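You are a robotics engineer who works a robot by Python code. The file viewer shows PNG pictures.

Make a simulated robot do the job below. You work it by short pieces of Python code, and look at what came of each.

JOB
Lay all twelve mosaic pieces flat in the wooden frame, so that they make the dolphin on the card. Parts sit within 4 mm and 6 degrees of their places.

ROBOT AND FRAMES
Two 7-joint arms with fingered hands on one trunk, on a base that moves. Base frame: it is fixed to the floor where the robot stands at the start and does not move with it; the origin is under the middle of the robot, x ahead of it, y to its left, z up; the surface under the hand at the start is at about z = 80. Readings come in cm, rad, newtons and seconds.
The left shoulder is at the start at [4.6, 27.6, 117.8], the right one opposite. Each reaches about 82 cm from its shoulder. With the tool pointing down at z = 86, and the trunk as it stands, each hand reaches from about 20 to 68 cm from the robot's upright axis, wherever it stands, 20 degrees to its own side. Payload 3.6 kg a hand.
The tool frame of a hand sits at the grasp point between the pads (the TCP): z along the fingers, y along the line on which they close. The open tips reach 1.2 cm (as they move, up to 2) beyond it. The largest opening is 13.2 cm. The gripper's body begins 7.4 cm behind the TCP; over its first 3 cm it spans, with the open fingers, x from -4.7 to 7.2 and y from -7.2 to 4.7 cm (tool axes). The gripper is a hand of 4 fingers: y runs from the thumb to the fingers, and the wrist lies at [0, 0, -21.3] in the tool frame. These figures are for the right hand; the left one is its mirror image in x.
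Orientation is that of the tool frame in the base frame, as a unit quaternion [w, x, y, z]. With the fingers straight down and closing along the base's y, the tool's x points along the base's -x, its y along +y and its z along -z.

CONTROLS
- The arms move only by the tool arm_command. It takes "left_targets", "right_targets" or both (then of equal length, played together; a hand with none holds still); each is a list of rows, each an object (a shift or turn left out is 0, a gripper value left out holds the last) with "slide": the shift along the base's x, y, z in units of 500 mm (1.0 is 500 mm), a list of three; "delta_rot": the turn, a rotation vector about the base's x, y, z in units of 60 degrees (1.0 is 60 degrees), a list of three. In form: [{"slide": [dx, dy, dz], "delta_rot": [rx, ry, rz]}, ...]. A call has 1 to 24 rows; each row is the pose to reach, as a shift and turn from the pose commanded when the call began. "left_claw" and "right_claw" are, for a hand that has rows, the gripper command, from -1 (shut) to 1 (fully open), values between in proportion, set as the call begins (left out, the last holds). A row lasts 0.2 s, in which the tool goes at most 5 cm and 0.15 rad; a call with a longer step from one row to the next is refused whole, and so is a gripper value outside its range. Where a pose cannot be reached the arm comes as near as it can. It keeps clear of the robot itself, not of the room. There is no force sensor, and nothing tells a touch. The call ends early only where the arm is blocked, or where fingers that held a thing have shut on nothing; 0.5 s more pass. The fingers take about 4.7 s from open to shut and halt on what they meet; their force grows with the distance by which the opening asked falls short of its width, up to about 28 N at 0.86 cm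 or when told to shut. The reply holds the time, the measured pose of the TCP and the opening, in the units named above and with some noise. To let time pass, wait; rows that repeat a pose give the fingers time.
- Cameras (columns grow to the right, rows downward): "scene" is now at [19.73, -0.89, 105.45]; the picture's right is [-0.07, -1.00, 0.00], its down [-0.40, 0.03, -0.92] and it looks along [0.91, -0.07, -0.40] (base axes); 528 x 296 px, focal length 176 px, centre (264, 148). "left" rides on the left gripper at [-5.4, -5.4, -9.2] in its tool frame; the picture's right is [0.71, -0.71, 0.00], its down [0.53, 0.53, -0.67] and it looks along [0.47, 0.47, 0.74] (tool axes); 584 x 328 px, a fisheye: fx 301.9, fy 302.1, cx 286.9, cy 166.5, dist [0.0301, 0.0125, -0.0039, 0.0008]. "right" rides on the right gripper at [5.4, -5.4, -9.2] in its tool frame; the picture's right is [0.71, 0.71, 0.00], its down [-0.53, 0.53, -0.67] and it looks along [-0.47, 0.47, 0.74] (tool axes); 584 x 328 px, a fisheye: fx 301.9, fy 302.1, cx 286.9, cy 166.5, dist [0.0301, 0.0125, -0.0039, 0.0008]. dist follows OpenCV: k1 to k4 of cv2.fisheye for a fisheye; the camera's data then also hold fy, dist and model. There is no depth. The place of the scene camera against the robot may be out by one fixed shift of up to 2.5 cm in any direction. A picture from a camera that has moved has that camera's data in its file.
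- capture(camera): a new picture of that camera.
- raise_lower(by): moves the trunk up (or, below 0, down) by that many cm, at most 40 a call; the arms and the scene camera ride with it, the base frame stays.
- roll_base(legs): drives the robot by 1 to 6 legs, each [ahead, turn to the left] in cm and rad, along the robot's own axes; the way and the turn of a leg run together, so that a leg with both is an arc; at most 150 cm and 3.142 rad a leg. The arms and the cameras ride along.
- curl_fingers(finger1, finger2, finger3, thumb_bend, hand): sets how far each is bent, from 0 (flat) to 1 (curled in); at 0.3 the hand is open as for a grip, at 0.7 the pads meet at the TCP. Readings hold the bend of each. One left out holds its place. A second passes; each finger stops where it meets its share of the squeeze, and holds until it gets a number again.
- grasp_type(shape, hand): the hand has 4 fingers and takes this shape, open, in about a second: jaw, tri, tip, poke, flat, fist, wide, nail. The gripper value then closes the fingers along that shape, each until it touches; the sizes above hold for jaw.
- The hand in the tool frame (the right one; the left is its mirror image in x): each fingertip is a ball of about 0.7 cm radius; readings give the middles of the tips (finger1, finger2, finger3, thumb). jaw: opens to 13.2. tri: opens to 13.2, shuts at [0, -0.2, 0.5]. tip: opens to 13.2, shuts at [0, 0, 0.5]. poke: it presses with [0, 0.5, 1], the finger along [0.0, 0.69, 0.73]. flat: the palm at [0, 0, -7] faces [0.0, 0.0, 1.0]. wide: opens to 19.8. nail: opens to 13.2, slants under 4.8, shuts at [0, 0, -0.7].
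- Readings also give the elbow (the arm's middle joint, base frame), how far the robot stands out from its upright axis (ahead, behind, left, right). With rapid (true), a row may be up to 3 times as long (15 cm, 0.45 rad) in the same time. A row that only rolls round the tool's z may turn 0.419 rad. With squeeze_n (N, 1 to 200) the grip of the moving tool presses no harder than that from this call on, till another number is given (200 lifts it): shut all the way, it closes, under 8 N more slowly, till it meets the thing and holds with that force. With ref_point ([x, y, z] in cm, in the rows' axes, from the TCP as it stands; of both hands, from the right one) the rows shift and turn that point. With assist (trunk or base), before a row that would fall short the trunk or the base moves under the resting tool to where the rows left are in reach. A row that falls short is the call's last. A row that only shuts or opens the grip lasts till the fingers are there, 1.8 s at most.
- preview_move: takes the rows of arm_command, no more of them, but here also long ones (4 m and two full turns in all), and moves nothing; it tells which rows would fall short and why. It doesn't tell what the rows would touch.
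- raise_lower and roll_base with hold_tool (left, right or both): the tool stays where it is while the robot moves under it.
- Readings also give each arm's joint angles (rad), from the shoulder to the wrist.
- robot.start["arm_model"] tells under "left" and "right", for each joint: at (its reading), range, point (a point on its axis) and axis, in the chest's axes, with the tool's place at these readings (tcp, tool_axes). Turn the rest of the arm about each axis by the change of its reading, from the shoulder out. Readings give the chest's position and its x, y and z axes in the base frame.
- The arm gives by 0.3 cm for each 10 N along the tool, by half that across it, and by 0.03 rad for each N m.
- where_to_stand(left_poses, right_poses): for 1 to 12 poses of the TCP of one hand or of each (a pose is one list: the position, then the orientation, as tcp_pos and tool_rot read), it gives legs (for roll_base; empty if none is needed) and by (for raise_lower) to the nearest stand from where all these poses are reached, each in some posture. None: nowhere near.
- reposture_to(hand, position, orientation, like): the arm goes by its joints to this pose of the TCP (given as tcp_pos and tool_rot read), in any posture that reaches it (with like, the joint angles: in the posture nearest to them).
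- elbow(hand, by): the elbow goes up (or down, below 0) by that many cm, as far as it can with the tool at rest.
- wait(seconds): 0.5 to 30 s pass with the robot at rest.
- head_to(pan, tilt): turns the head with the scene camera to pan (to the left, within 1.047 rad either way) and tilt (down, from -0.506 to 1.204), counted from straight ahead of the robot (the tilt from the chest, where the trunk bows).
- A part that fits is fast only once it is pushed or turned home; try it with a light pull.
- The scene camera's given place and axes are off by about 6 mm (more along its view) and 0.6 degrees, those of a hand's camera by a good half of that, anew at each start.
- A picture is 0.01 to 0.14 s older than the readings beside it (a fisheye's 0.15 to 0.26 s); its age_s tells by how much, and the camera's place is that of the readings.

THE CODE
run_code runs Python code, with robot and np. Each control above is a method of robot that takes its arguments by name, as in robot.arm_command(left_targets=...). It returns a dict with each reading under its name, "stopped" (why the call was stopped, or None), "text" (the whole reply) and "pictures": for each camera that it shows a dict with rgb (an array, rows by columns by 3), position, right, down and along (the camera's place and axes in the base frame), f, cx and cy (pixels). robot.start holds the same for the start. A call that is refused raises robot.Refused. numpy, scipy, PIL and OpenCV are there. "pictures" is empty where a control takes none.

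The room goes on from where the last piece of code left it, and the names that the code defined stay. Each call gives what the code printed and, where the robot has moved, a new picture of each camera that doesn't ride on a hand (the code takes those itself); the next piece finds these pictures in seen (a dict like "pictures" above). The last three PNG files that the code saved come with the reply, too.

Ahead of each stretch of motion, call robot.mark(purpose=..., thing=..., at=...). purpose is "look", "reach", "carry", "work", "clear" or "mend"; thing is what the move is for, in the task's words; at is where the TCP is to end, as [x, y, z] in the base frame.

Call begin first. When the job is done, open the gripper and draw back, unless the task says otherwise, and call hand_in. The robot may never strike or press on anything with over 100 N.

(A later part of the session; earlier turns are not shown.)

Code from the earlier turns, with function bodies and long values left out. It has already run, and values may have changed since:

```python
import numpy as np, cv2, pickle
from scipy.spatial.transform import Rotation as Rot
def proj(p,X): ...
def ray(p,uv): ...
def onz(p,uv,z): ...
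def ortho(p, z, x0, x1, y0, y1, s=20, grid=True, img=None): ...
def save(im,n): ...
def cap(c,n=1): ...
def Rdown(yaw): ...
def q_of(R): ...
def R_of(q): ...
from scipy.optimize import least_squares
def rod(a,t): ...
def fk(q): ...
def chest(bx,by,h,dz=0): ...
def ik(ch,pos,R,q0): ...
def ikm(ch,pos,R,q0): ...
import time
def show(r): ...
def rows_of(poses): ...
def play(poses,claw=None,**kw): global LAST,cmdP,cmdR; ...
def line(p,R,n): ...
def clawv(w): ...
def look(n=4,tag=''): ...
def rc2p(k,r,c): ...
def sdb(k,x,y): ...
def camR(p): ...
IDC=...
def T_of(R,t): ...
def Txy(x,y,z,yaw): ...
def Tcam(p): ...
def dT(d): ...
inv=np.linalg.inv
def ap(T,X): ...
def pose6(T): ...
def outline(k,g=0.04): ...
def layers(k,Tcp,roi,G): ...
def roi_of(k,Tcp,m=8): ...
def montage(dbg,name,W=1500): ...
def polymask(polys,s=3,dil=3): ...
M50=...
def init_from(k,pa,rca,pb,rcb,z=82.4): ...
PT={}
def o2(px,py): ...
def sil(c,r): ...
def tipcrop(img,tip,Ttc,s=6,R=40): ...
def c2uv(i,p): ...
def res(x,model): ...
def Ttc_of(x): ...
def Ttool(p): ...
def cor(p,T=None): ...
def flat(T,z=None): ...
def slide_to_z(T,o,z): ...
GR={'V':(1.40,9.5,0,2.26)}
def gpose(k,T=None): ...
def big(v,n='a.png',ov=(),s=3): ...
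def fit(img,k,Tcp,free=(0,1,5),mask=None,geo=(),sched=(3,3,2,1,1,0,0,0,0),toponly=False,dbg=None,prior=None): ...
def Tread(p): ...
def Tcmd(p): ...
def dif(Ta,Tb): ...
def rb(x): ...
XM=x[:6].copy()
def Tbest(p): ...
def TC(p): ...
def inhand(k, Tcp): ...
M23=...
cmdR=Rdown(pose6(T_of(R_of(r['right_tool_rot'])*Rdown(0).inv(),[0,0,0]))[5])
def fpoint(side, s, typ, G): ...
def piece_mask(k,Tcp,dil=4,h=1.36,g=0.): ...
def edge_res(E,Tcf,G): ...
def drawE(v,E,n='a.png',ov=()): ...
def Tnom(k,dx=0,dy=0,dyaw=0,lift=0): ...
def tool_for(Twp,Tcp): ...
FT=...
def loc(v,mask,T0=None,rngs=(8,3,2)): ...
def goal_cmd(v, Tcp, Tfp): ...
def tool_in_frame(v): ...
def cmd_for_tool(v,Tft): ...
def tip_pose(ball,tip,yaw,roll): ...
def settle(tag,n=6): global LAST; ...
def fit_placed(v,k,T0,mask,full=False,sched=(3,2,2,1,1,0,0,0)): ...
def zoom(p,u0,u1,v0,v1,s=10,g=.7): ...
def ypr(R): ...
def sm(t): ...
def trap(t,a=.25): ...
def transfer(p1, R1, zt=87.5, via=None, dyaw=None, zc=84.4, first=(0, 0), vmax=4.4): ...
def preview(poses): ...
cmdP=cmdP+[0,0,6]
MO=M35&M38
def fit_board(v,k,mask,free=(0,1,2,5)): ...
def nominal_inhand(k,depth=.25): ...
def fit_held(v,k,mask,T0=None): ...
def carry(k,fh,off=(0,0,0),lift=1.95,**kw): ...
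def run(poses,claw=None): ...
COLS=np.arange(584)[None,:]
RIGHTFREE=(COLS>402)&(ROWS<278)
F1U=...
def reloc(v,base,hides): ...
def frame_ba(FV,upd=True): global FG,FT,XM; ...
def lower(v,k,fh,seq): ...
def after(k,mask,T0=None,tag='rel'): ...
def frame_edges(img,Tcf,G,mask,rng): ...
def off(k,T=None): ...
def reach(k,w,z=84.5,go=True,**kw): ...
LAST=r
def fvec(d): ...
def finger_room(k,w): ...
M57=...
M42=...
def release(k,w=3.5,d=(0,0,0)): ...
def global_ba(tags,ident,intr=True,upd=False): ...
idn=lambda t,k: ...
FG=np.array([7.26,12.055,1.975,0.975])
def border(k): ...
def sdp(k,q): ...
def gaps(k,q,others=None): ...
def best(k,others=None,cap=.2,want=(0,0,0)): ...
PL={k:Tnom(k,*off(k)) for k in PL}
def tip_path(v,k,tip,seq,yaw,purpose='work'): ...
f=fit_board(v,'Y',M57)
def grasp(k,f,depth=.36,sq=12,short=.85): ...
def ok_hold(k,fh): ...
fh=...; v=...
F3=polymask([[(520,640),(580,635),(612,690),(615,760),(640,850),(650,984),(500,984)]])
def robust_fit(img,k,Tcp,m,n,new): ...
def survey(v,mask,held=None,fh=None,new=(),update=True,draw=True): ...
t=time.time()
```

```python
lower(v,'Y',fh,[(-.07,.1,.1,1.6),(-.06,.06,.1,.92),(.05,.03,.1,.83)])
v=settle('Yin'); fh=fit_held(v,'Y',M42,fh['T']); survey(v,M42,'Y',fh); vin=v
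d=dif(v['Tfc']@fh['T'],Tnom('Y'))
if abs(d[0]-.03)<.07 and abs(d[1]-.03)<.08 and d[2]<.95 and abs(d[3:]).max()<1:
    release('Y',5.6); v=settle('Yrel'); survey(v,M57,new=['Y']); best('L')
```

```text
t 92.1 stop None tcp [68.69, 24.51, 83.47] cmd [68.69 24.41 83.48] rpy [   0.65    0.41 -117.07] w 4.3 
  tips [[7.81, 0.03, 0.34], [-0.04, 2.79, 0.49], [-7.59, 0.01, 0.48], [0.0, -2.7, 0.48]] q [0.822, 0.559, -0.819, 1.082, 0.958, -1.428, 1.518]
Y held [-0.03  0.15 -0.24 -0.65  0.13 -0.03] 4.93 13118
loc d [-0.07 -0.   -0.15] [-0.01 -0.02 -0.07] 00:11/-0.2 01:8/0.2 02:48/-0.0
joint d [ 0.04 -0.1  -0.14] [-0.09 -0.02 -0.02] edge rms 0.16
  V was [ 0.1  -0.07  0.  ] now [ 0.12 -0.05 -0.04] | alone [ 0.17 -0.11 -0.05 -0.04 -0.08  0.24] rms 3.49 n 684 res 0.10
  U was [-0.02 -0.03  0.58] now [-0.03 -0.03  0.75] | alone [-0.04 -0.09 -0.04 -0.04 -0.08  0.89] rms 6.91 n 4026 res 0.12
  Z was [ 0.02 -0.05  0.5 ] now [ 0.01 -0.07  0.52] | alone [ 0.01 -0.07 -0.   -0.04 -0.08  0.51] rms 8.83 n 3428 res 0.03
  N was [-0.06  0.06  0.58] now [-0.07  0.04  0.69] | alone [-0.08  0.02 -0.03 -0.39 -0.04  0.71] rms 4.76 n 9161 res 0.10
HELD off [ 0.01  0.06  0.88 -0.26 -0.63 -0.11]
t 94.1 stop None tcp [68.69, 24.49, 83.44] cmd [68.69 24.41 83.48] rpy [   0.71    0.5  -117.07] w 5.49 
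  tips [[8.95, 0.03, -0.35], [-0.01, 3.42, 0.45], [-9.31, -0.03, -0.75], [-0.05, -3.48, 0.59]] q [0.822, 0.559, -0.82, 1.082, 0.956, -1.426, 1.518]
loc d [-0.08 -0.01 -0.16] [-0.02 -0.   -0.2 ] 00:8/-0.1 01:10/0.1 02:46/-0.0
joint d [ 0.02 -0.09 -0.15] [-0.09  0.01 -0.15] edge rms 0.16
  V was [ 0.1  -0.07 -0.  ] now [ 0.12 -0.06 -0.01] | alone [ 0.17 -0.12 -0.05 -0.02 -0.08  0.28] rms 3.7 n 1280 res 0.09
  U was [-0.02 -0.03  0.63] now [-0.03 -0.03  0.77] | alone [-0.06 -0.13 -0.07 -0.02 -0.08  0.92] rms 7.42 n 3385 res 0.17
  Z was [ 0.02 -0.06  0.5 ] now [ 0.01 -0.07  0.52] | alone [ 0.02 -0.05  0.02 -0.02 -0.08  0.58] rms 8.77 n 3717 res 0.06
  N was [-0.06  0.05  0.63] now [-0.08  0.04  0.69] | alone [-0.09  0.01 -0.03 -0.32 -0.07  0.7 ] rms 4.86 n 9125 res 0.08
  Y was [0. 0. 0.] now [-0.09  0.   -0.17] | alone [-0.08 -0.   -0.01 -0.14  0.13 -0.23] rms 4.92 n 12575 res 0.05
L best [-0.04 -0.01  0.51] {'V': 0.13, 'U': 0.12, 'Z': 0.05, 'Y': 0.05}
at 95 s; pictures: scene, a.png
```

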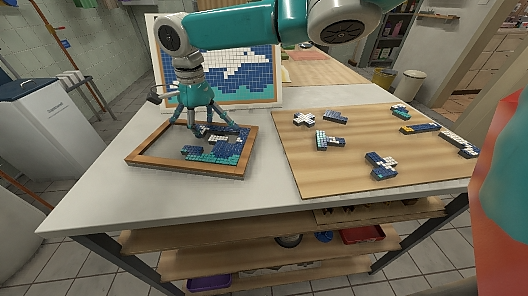

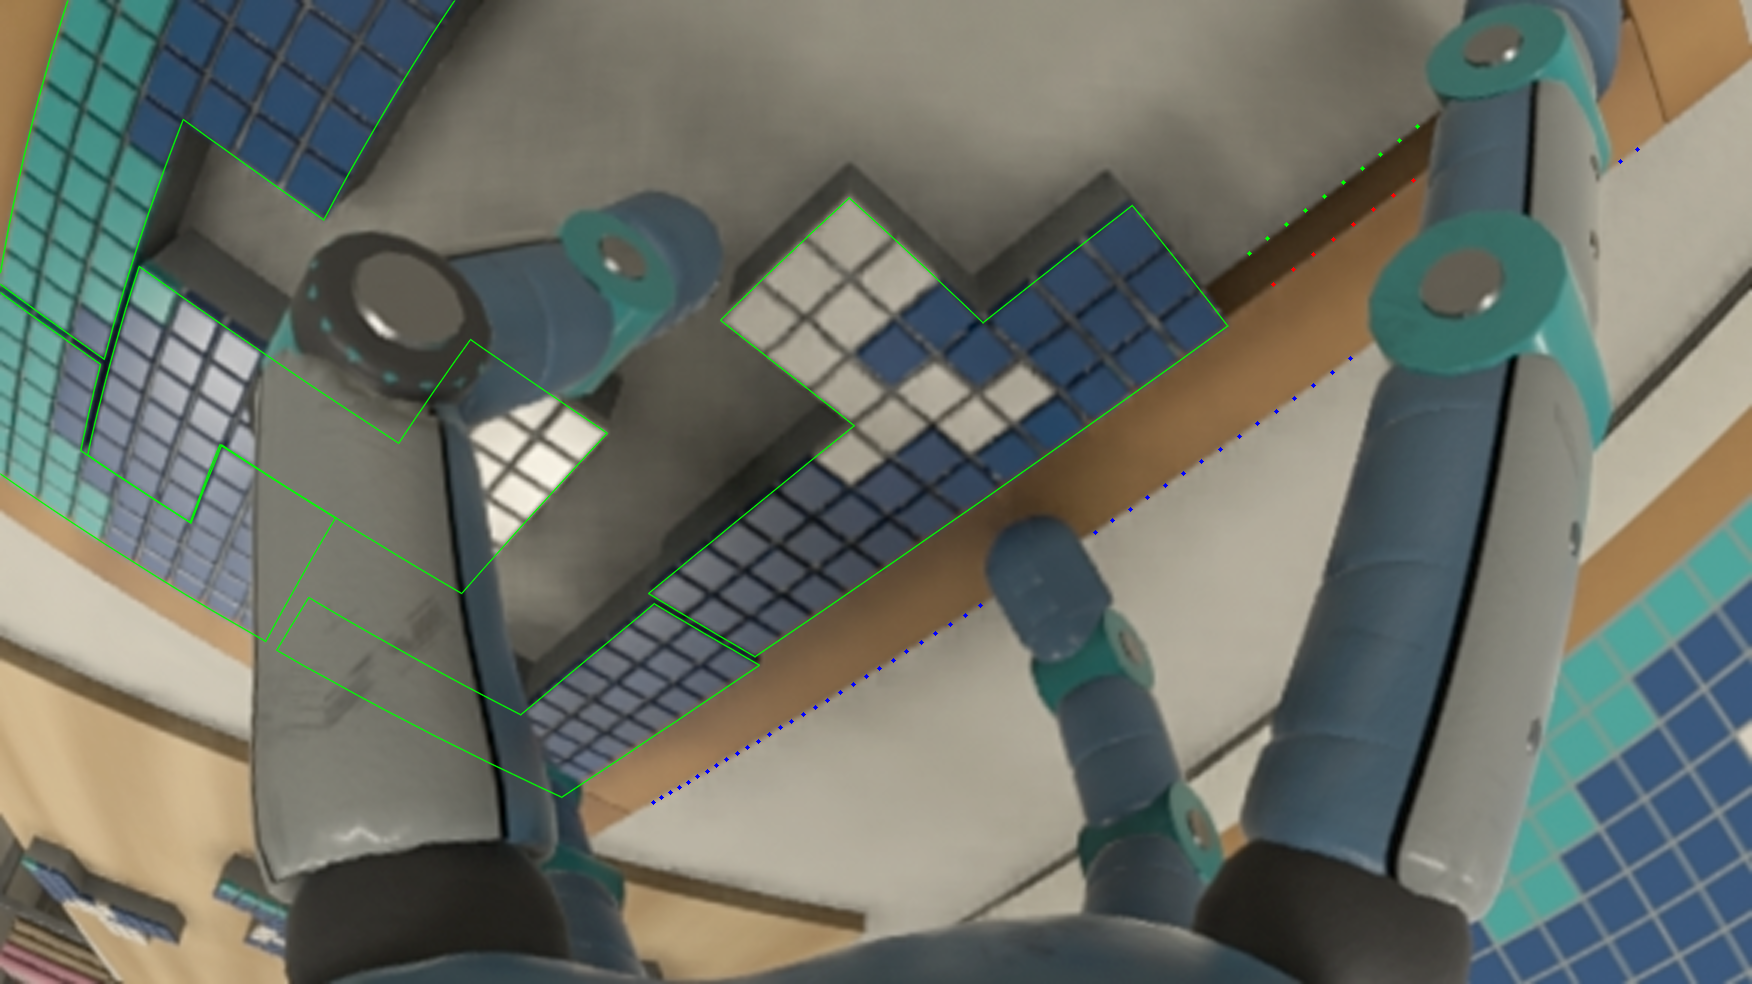

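```python
def on_toolx(uv,x):
    T=Ttc_of(XM); d=T[:3,:3]@ray(IDC,np.array(uv)/3); return T[:3,3]+d*(x-T[0,3])/d[0]
for nm,a,b in [('th 5.6',(408,298),(620,258)),('th 4.3',(458,315),(675,297)),('th 2',(545,357),(745,348)),('th 6.6',(380,289),(595,241))]: print(nm,on_toolx(a,.95),on_toolx(b,.65))
for nm,a,b in [('f2 5.6',(1198,828),(1131,650)),('f2 2',(1150,772),(1060,578))]: print(nm,on_toolx(a,.9),on_toolx(b,.65))
tip=(0,-3.5,.55); print(ap(tool_in_frame(v),tip),ap(tool_in_frame(v),(0,3.45,.47)))
kn=on_toolx((408,298),.95)*[0,1,1]
T=tip_pose((1.6,.3,.38),tip,-90,5); print(ap(T,kn),ap(T,(0,3.45,.47)))
```

```text
th 5.6 [ 0.95 -5.36 -3.86] [ 0.65 -4.06 -1.11]
th 4.3 [ 0.95 -5.01 -3.69] [ 0.65 -3.38 -1.05]
th 2 [ 0.95 -4.31 -3.49] [ 0.65 -2.47 -0.98]
th 6.6 [ 0.95 -5.55 -3.95] [ 0.65 -4.36 -1.14]
f2 5.6 [ 0.9   4.96 -3.76] [ 0.65  4.75 -0.81]
f2 2 [ 0.9   3.89 -3.35] [ 0.65  3.03 -0.51]
[1.16 0.42 0.91] [8.11 0.42 1.09]
[-0.64  0.3   4.61] [8.52 0.3  1.07]
at 95 s; pictures: none, as the robot has not moved
```

```python
tip_path(v,'Y',tip,[(1.3,.5,.3,5.5),(1.7,.5,.25,6),(1.95,.5,.25,6)],-90)
v=settle('Ypush'); PL['Y']=Tnom('Y',.08,0,0); survey(v,M57,new=['Y']); print(ap(tool_in_frame(v),tip)); best('L')
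GR['L']=(1.5,7.3,-90,2.28); finger_room('L',3.5); reach('L',3.5,go=False,zt=87,via=(60,-13))
```

```text
t 95.7 stop None tcp [69.2, 24.28, 83.1] cmd [69.36 24.15 83.13] rpy [   5.94    0.26 -117.09] w 5.57 
  tips [[9.14, -0.08, -0.57], [-0.01, 3.42, 0.45], [-9.25, 0.03, -0.6], [-0.05, -3.48, 0.59]] q [0.824, 0.555, -0.857, 1.101, 0.876, -1.415, 1.571]
loc d [-0.08 -0.01 -0.14] [ 0.   -0.01 -0.11] 00:10/-0.1 01:9/0.2 02:44/-0.0
joint d [ 0.   -0.09 -0.1 ] [-0.04  0.07 -0.09] edge rms 0.15
  V was [ 0.1  -0.07 -0.  ] now [ 0.11 -0.07 -0.08] | alone [ 0.19 -0.17 -0.07  0.02 -0.08  0.22] rms 3.5 n 839 res 0.10
  U was [-0.03 -0.03  0.66] now [-0.04  0.    0.47] | alone [-0.05 -0.08 -0.06  0.02 -0.08  0.23] rms 9.4 n 2934 res 0.15
  Z was [ 0.02 -0.06  0.51] now [ 0.01 -0.08  0.52] | alone [ 0.01 -0.08  0.    0.02 -0.08  0.54] rms 8.29 n 4027 res 0.04
  N was [-0.07  0.04  0.66] now [-0.07  0.04  0.74] | alone [-0.08  0.01 -0.03 -0.43  0.17  0.76] rms 4.83 n 7195 res 0.14
  Y was [0.08 0.   0.  ] now [ 0.11 -0.04  0.19] | alone [ 0.11 -0.03  0.   -0.13  0.41  0.12] rms 4.53 n 12996 res 0.09
[1.91 0.46 0.22]
L best [ 0.05 -0.05  0.14] {'V': 0.11, 'U': 0.19, 'Z': 0.11, 'Y': 0.11}
L {'f2': (4.25, 'F'), 'th': (4.25, 'F'), 'f3': (4.25, 'F'), 'f1': (-1.74, 'I')}
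[ 42.51 -38.73  82.  ] -185.36730369905126
26 rows; preview: every row is in reach
right fingertips at the last pose, as now bent (base frame): [[51.6, -39.6, 83.0], [42.1, -42.1, 81.9], [33.2, -37.9, 83.0], [42.7, -35.3, 81.8]]
at 96 s; pictures: scene, a.png
```

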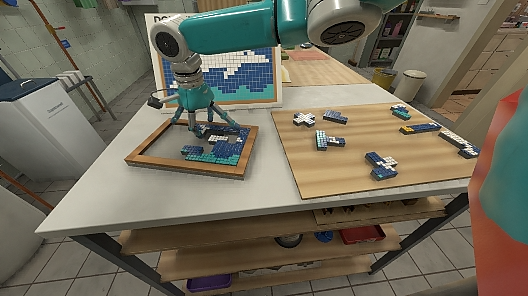

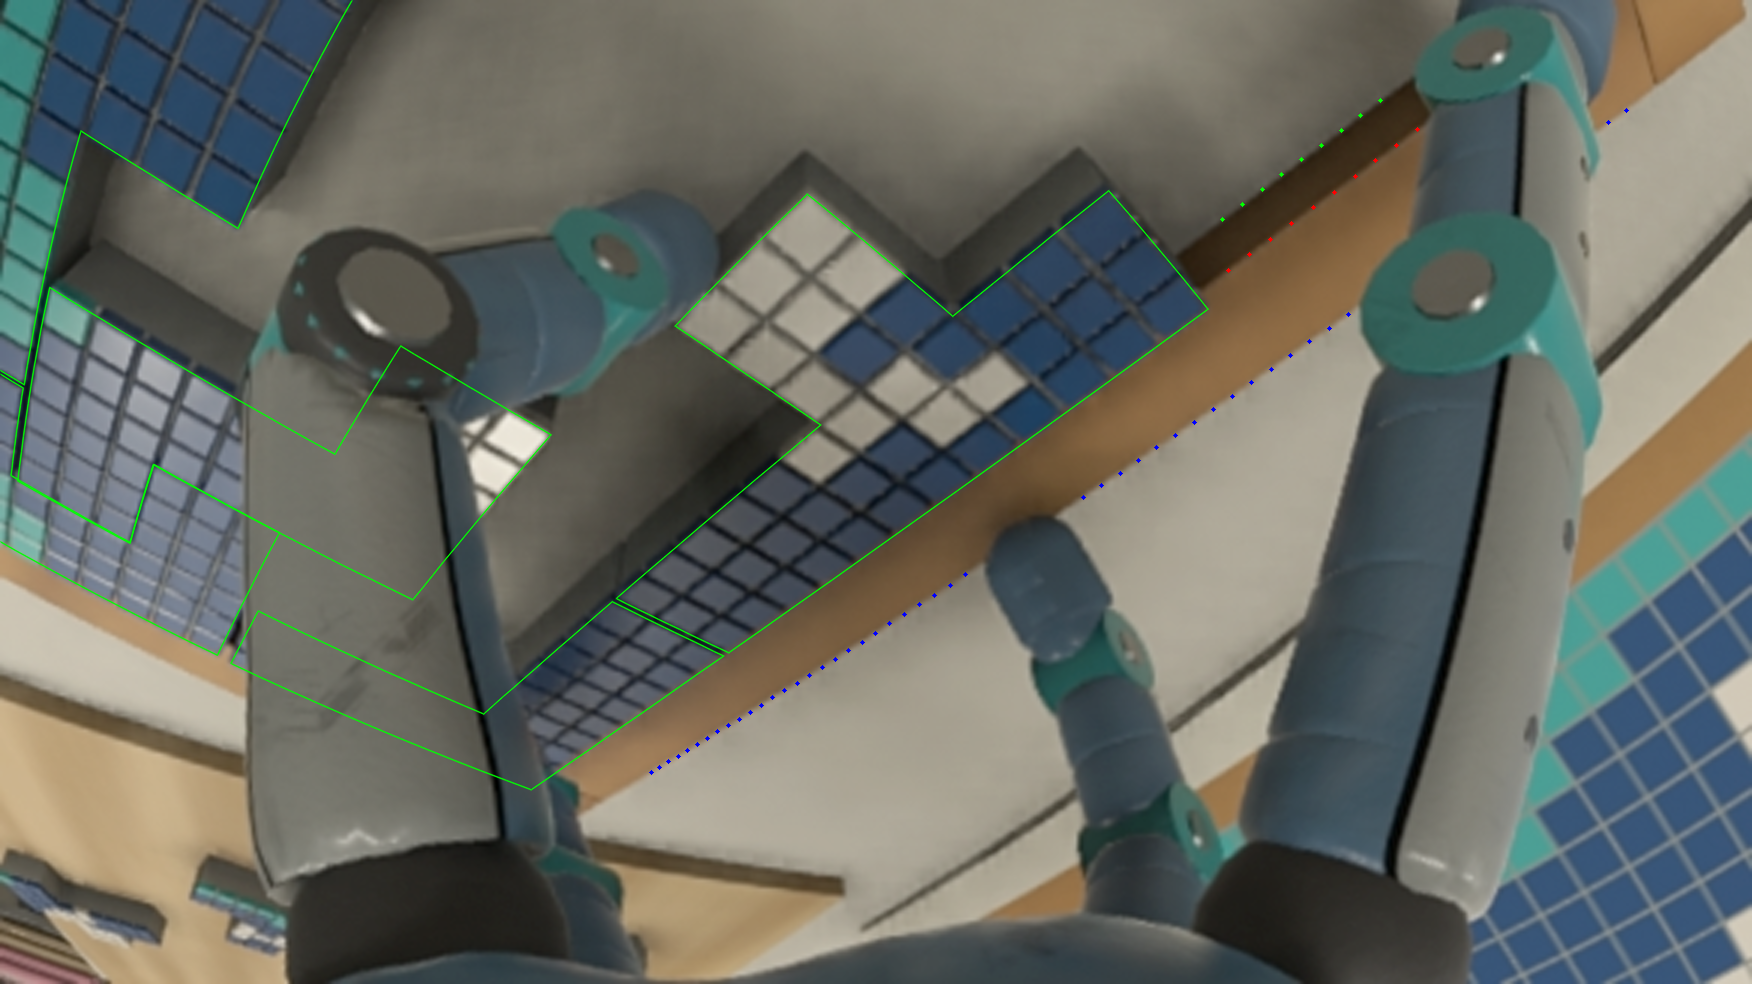

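```python
v=reach('L',3.5,zt=87.5,via=(59,-11),first=fvec([-.3,0,0])[:2],vmax=4.85,z=84.8)
f=fit_board(v,'L',MO&F1U)
big(v,ov=[(ap(f['T'],outline('L')),(255,0,0))])
```

```text
[ 42.51 -38.73  82.  ] -185.36730369905126
23 rows; preview: every row is in reach
right fingertips at the last pose, as now bent (base frame): [[51.6, -39.6, 83.0], [42.1, -42.1, 81.9], [33.2, -37.9, 83.0], [42.7, -35.3, 81.8]]
t 101.1 stop None tcp [42.35, -38.83, 84.87] cmd [ 42.51 -38.73  84.8 ] rpy [  0.11   0.01 174.61] w 3.43 
  tips [[9.58, 0.03, -0.97], [0.01, 2.39, 0.56], [-9.3, -0.04, -0.74], [0.01, -2.41, 0.52]] q [-1.134, 1.777, -0.382, 1.567, 2.876, -0.271, 0.812]
elbow [35.93, -30.39, 133.21]
L moved [-0.04 -0.11  0.02 -0.    0.   -0.03] inhand [-0.02  0.05 -2.79 -0.02  0.06 -0.01] rms 7.8 n 12390
at 102 s; pictures: scene, a.png
```

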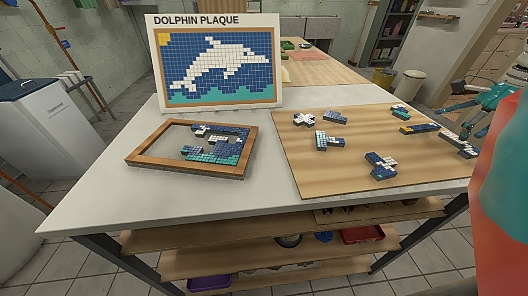

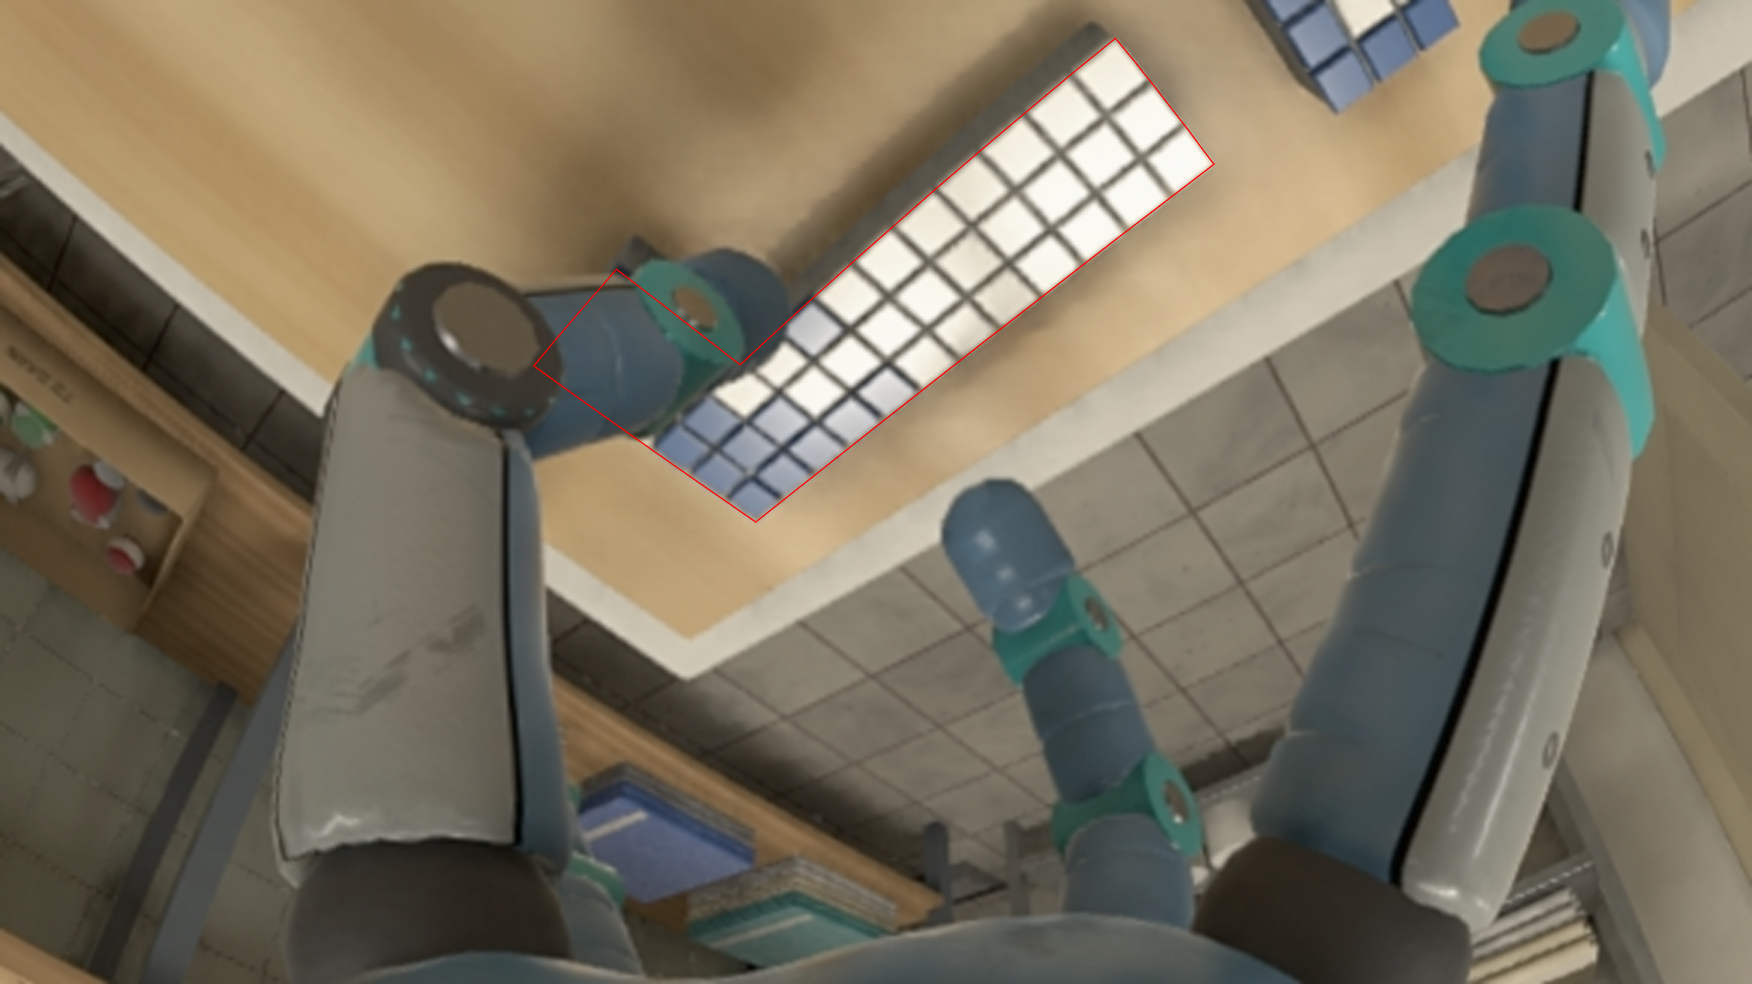

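```python
def down_to(k,f,depth=.36):
    h=inhand(k,f['T']); yaw=ypr(cmdR)[0]
    p=cmdP+Rot.from_euler('z',yaw,degrees=True).apply([h[0],h[1]-.1,0])+[0,0,h[2]+depth]
    robot.mark(purpose='reach',thing=k+'-shaped mosaic piece',at=list(p))
    return play(line(p,Rdown(yaw+h[5]),3))
r=down_to('L',f)
v=look(4,'Lat'); f=fit_board(v,'L',MO&F1U); h=inhand('L',f['T'])
if abs(h[0])<.2 and abs(h[1]-.1)<.25 and -.46<h[2]<-.2:
    r=robot.curl_fingers(finger2=0.72,thumb_bend=0.72,hand='right'); LAST=r; show(r); print(r['right_bend'])
    v=settle('Lgrip'); show(LAST); fh=fit_held(v,'L',M23&F1U)
    big(v,ov=[(ap(fh['T'],outline('L')),(255,0,0))])
```

```text
t 102.7 stop None tcp [42.38, -38.74, 82.47] cmd [ 42.53 -38.68  82.37] rpy [  0.11   0.01 174.61] w 3.43 
  tips [[9.58, 0.03, -0.97], [0.01, 2.39, 0.56], [-9.3, -0.04, -0.74], [0.01, -2.41, 0.52]] q [-0.883, 1.71, -0.597, 1.524, 2.691, -0.269, 0.956]
L moved [-0.02 -0.23  0.01  0.   -0.   -0.05] inhand [-0.01  0.22 -0.39 -0.02  0.03 -0.04] rms 7.61 n 18329
t 103.9 stop None tcp [42.52, -38.76, 82.54] cmd [ 42.53 -38.68  82.37] rpy [  0.23   0.01 174.73] w 8.36 
  tips [[9.58, 0.03, -0.97], [0.01, 2.18, 0.9], [-9.15, -0.03, -0.6], [-0.02, -1.09, 0.61]] q [-0.887, 1.714, -0.593, 1.527, 2.695, -0.269, 0.955]
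[0.05, 0.59, 0.09, 0.7]
t 104.4 stop None tcp [42.45, -38.71, 82.62] cmd [ 42.53 -38.68  82.37] rpy [  0.34   0.02 174.73] w 8.27 
  tips [[9.58, 0.03, -0.97], [0.0, 2.57, 0.93], [-9.16, -0.1, -0.53], [-0.09, -0.48, 0.38]] q [-0.888, 1.717, -0.593, 1.529, 2.697, -0.265, 0.955]
L held [ 0.02 -0.07 -0.3   2.01 -7.95  0.98] 18.08 13335
at 104 s; pictures: scene, a.png
```

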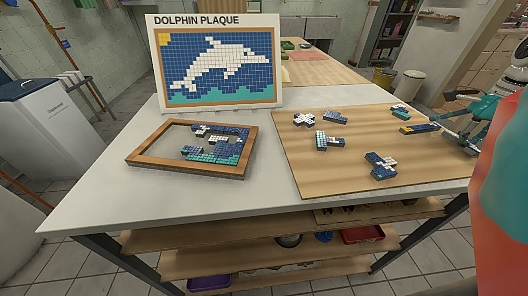

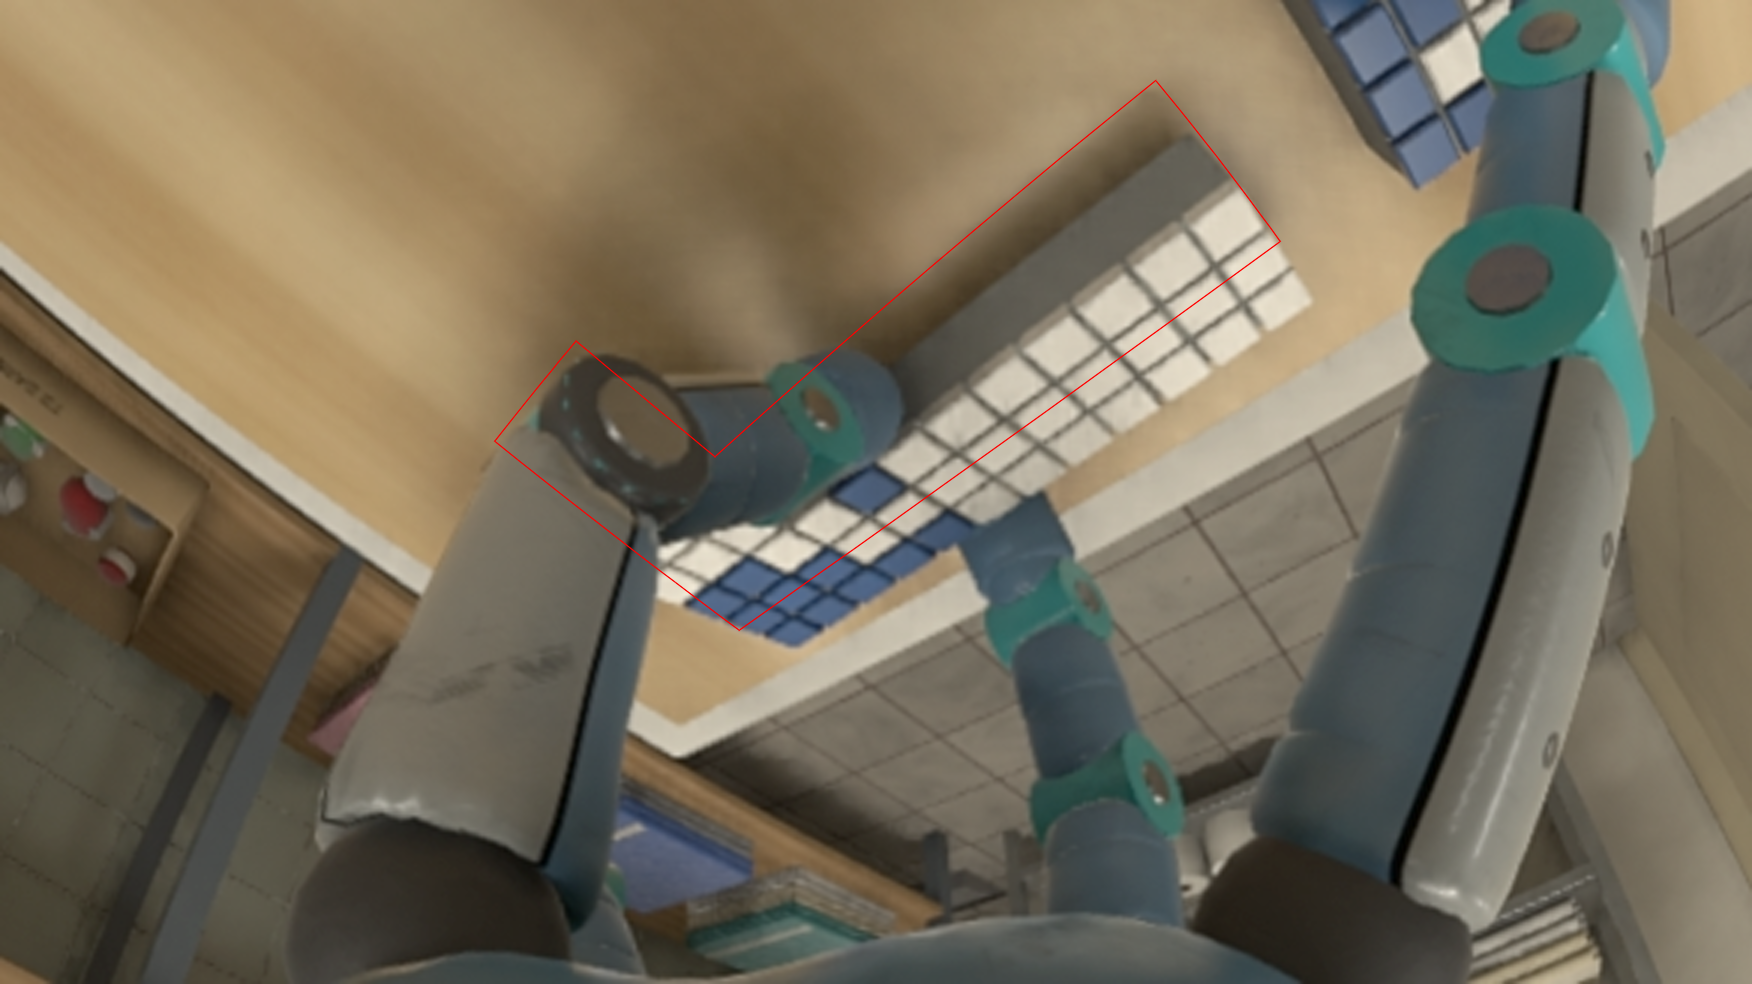

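```python
robot.mark(purpose='mend',thing='L-shaped mosaic piece',at=list(cmdP+[0,-.9,0]))
d=Rot.from_euler('z',ypr(cmdR)[0],degrees=True).apply([0,.8,0])
play([(cmdP+d*s,cmdR) for s in (.2,.55,.85,1)],claw=clawv(3.6))
v=settle('Lat2'); show(LAST)
T0=PT['L'].copy(); cands=[]
for dy in (-.4,-.8,-1.2,-1.6):
    T=T0.copy(); T[1,3]+=dy; cands.append(fit(v['rgb'],'L',inv(TC(v))@T,free=(0,1,5),mask=MO&F1U,sched=(4,3,2,1,0)))
f=min(cands,key=lambda c:c['rms']); PT['L']=TC(v)@f['T']; f=fit_board(v,'L',MO&F1U)
big(v,ov=[(ap(f['T'],outline('L')),(255,0,0))])
```

```text
t 105.7 stop None tcp [42.42, -39.5, 82.67] cmd [ 42.46 -39.47  82.37] rpy [  0.23   0.01 174.73] w 3.85 
  tips [[9.58, 0.03, -0.97], [0.02, 2.63, 0.48], [-9.35, 0.06, -0.7], [0.0, -2.51, 0.49]] q [-0.906, 1.698, -0.571, 1.496, 2.705, -0.291, 0.927]
t 106.2 stop None tcp [42.39, -39.5, 82.67] cmd [ 42.46 -39.47  82.37] rpy [  0.23   0.01 174.61] w 3.75 
  tips [[9.58, 0.03, -0.97], [-0.03, 2.53, 0.48], [-9.61, -0.02, -0.88], [0.0, -2.51, 0.49]] q [-0.906, 1.698, -0.571, 1.496, 2.705, -0.291, 0.927]
L moved [-0.   -0.   -0.01  0.    0.   -0.02] inhand [-0.01  0.67 -0.46 -0.01  0.1  -1.36] rms 7.31 n 17637
at 106 s; pictures: scene, a.png
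```

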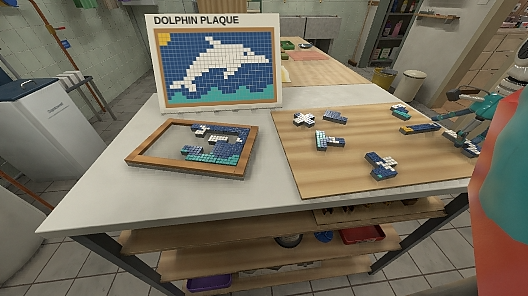

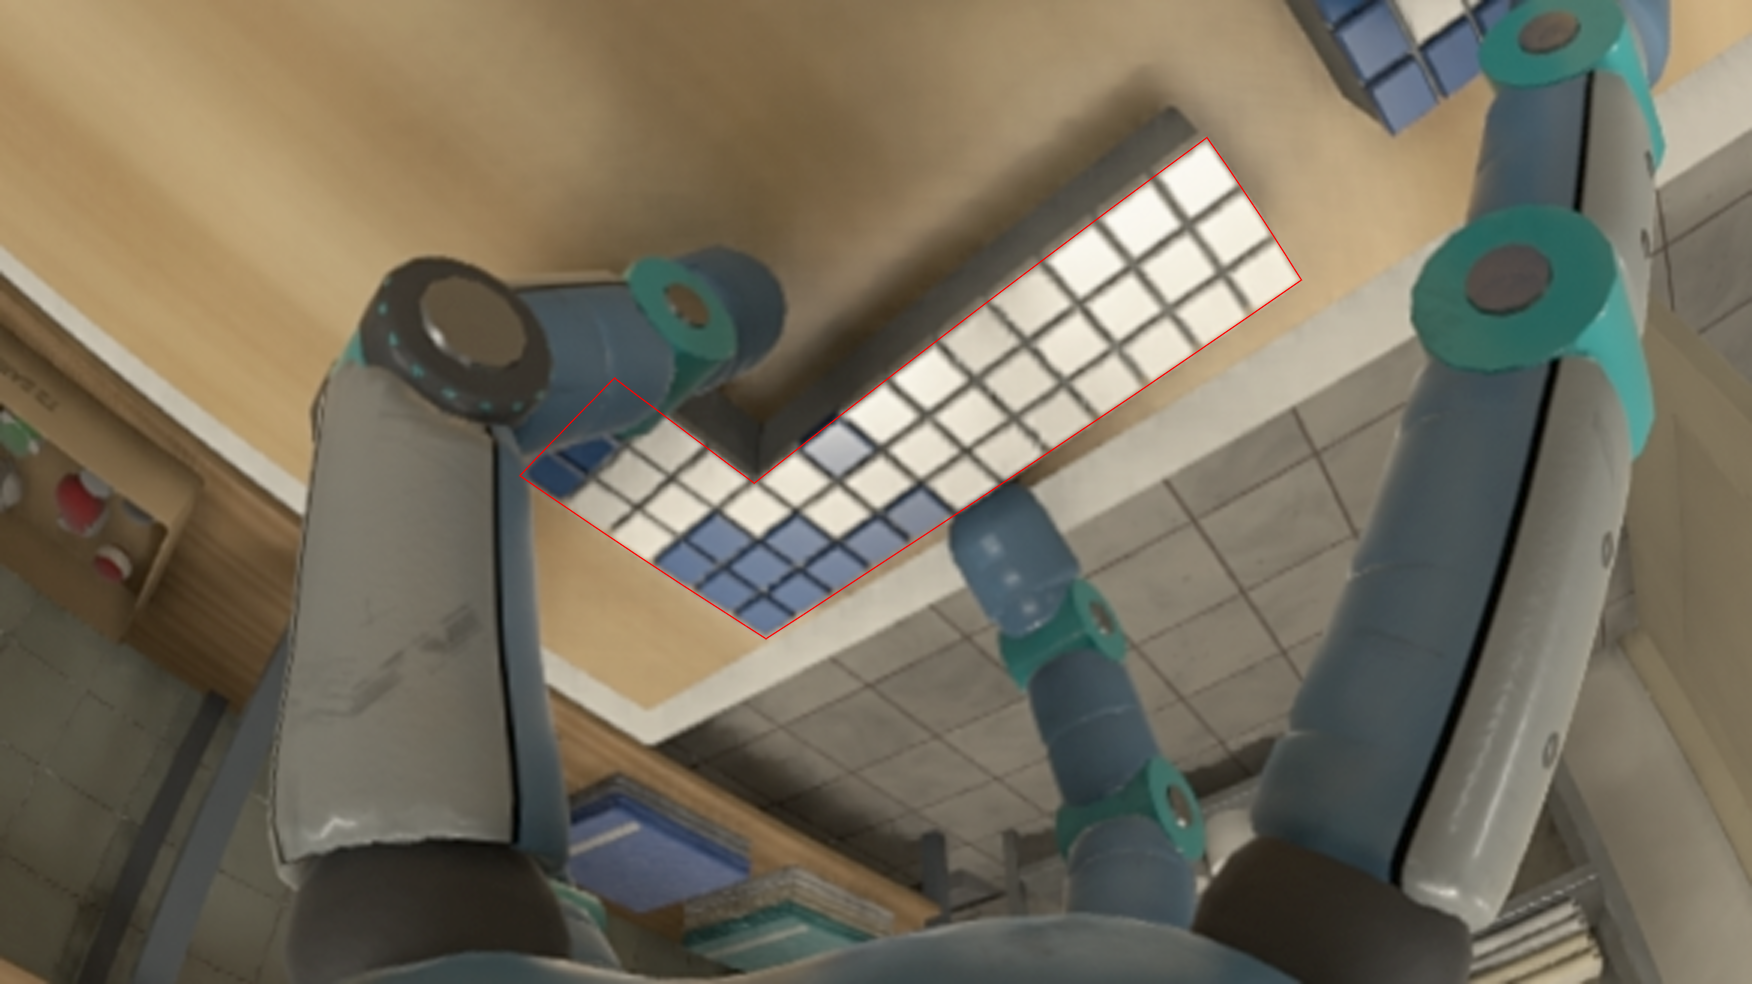

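```python
h=inhand('L',f['T']); yaw=ypr(cmdR)[0]
p=cmdP+Rot.from_euler('z',yaw,degrees=True).apply([h[0]+.03,h[1]-.1,0])+[0,0,h[2]+.35]
R=Rot.from_euler('ZYX',[yaw+h[5],3,0],degrees=True)*Rdown(0)
poses=line(p,R,2); r=preview(poses+[(p+[0,0,2.5],R)])
assert 'every row' in r['text']
robot.mark(purpose='reach',thing='L-shaped mosaic piece',at=list(p))
play(poses)
play([(p,R)]*4+[(p+[0,0,z],R) for z in (.3,1.2,2.2,2.6)],claw=clawv(1.45),squeeze_n=12)
v=look(6,'Lgrip'); fh=fit_held(v,'L',M23&F1U,nominal_inhand('L')@dT(np.r_[0,0,0,np.radians(-3),0,0]))
big(v,ov=[(ap(fh['T'],outline('L')),(255,0,0))])
```

```text
3 rows; preview: every row is in reach
right fingertips at the last pose, as now bent (base frame): [[51.8, -41.2, 86.3], [42.1, -42.5, 84.3], [32.7, -38.9, 85.2], [42.6, -37.6, 84.3]]
t 107.1 stop None tcp [42.25, -40.08, 82.4] cmd [ 42.38 -40.04  82.27] rpy [  0.17   2.99 173.47] w 3.75 
  tips [[9.58, 0.03, -0.97], [-0.03, 2.53, 0.48], [-9.61, -0.02, -0.88], [0.0, -2.51, 0.49]] q [-1.026, 1.646, -0.424, 1.489, 2.688, -0.262, 0.915]
t 112.8 stop None tcp [42.31, -40.06, 84.98] cmd [ 42.38 -40.04  84.87] rpy [  0.17   3.11 173.47] w 2.33 
  tips [[7.59, -0.03, 0.45], [-0.06, 1.61, 0.4], [-7.43, 0.0, 0.39], [-0.02, -1.57, 0.39]] q [-0.731, 0.567, 0.92, 1.571, 0.935, -1.504, 1.274]
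L held [ 0.04  0.11 -0.22 -1.84 -1.05 -0.26] 8.9 13112
at 113 s; pictures: scene, a.png
```

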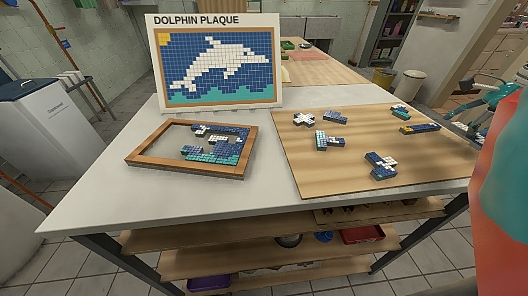

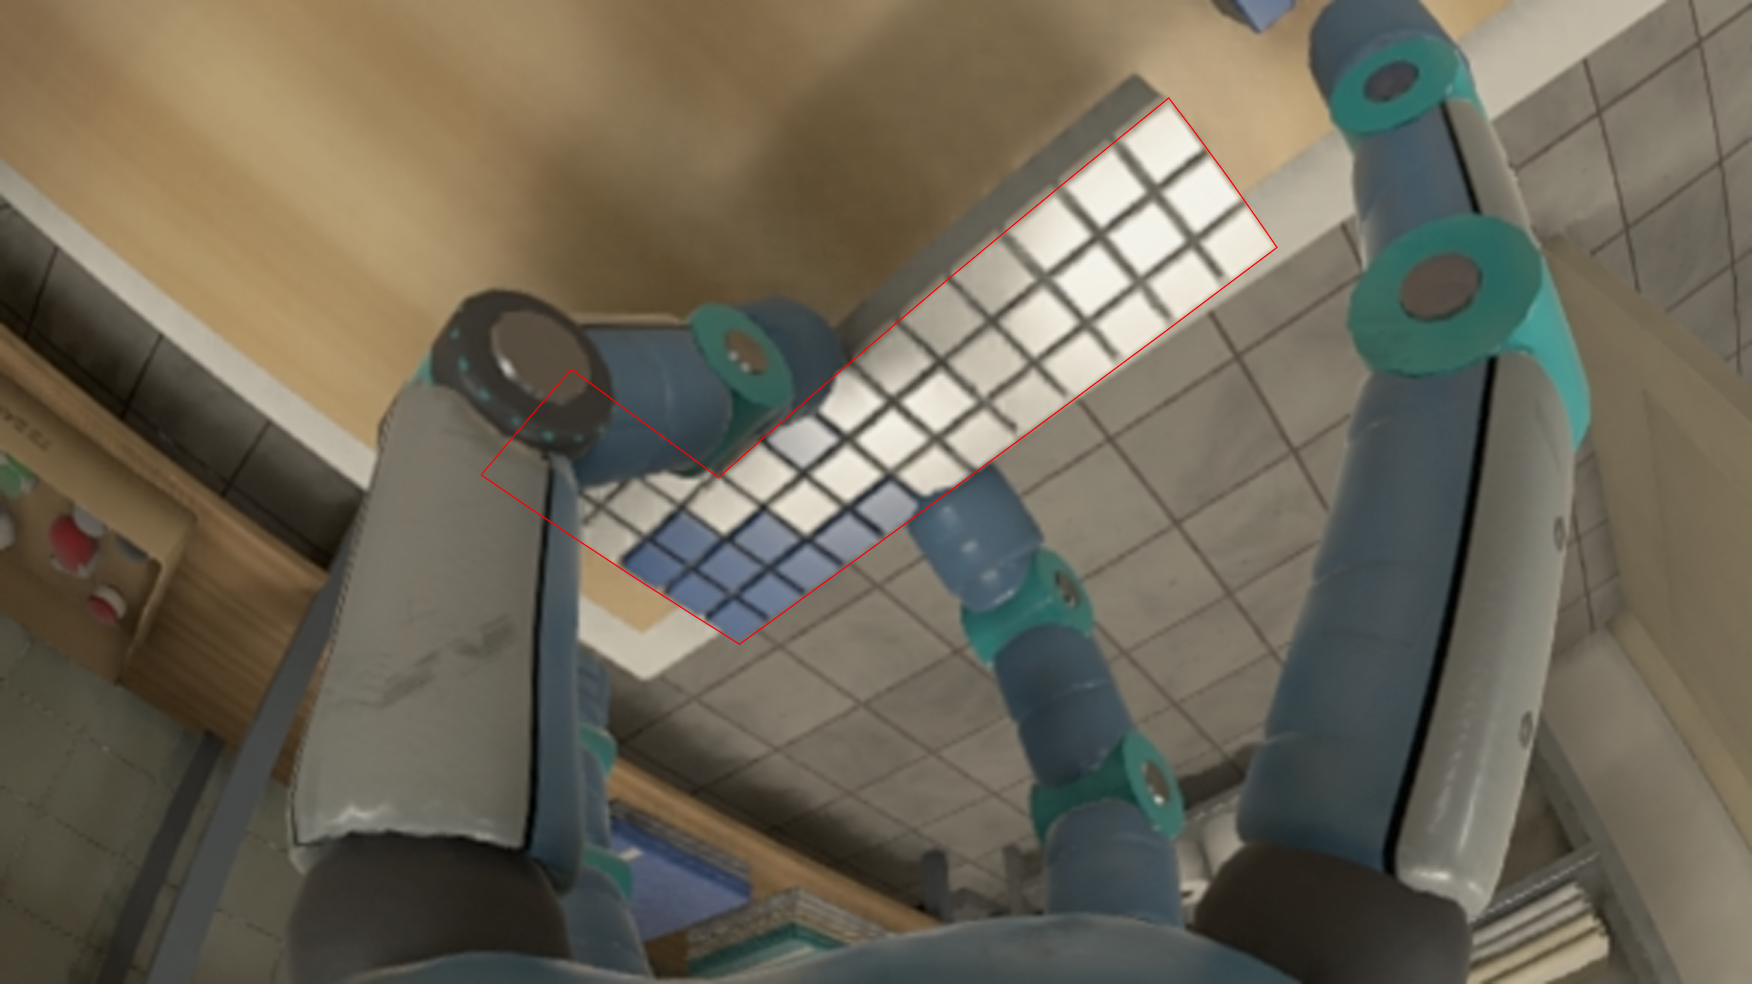

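```python
print(LAST['text'])
p,R=tool_for(FT@Tnom('L',.05,-.05,.1,lift=2.0),fh['T'])
poses=transfer(p,R,zt=87.5,via=(58,-14),vmax=4.85); r=preview(poses)
ch=(np.array(LAST['chest axes']).T,np.array(LAST['chest position'])); q=np.array(LAST['right_joint angles'])
for P_,R_ in poses[::2]:
    q,e,el=ik(ch,P_,R_,q); print(P_,round(e,2),q,el)
S=cap('scene',3); save(cv2.resize(S['rgb'][70:190,320:500],None,fx=8,fy=8,interpolation=cv2.INTER_CUBIC),'b.png')
```

```text
t: 112.8
left_tcp_pos: [35.41, 58.16, 121.38]
left_tool_rot: [-0.001, -0.262, 0.965, 0.0]
left_width: 13.19
left_shape: jaw
left_bend: [0.3, 0.3, 0.3, 0.3]
left_fingertips: [[-7.32, 0.01, 0.45], [-0.04, 7.33, 0.53], [7.26, 0.0, 0.44], [-0.1, -7.32, 0.5]]
left_joint angles: [1.492, 0.906, -0.906, 1.815, -1.37, 1.902, -0.304]
left_elbow: [13.44, 74.42, 132.88]
right_tcp_pos: [42.31, -40.06, 84.98]
right_tool_rot: [0.003, 0.998, -0.057, 0.027]
right_width: 2.33
right_shape: tip
right_bend: [0.27, 0.65, 0.28, 0.63]
right_fingertips: [[7.59, -0.03, 0.45], [-0.06, 1.61, 0.4], [-7.43, 0.0, 0.39], [-0.02, -1.57, 0.39]]
right_joint angles: [-0.731, 0.567, 0.92, 1.571, 0.935, -1.504, 1.274]
right_elbow: [15.62, -26.43, 108.65]
right joints allow a turn about the tool's z of: [3.316, -4.538]
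trunk travel left (down, up): [-54.4, 13.1]
robot x, y, heading: [7.97, 21.65, 0.53]
stands out: [50.1, 26.0, 49.9, 75.8]
chest position: [8.42, 21.48, 126.81]
chest axes: [[0.8633, 0.5047, -0.0049], [-0.5047, 0.8633, 0.0001], [0.0043, 0.0024, 1.0]]
head pan, tilt: [-0.848, 0.7]
19 rows; preview: every row is in reach
right fingertips at the last pose, as now bent (base frame): [[68.3, 26.6, 84.5], [66.3, 19.0, 84.2], [61.5, 13.1, 84.0], [63.5, 20.4, 84.3]]
[ 42.73 -39.65  85.58] 0.0 [-0.73  0.58  0.92  1.59  0.94 -1.52  1.29] [ 15.84 -26.51 108.65]
[ 45.39 -36.49  86.8 ] 0.0 [-0.71  0.61  0.87  1.68  0.94 -1.56  1.33] [ 17.03 -26.83 108.63]
[ 49.8  -30.35  87.45] 0.0 [-0.63  0.66  0.75  1.78  0.92 -1.61  1.39] [ 20.09 -26.89 107.94]
[ 53.82 -23.42  87.5 ] 0.0 [-0.5   0.71  0.59  1.85  0.89 -1.66  1.44] [ 24.14 -26.22 106.86]
[ 57.24 -15.95  87.5 ] 0.0 [-0.34  0.74  0.41  1.88  0.85 -1.71  1.48] [ 28.86 -24.52 105.6 ]
[60.06 -7.95 87.5 ] 0.0 [-0.14  0.74  0.22  1.87  0.79 -1.76  1.49] [ 33.87 -21.32 104.24]
[62.28  0.59 87.3 ] 0.0 [ 0.07  0.68  0.04  1.81  0.73 -1.8   1.47] [ 38.59 -16.41 103.06]
[63.9   9.66 86.31] 0.0 [ 0.28  0.57 -0.13  1.66  0.64 -1.8   1.42] [ 42.33  -9.94 102.41]
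[64.75 17.17 85.14] 0.0 [ 0.44  0.46 -0.24  1.48  0.58 -1.76  1.35] [ 44.5   -3.98 102.7 ]
[64.95 19.76 84.62] 0.0 [ 0.49  0.42 -0.28  1.4   0.56 -1.73  1.33] [ 45.06  -1.82 103.02]
at 113 s; pictures: scene, b.png
```

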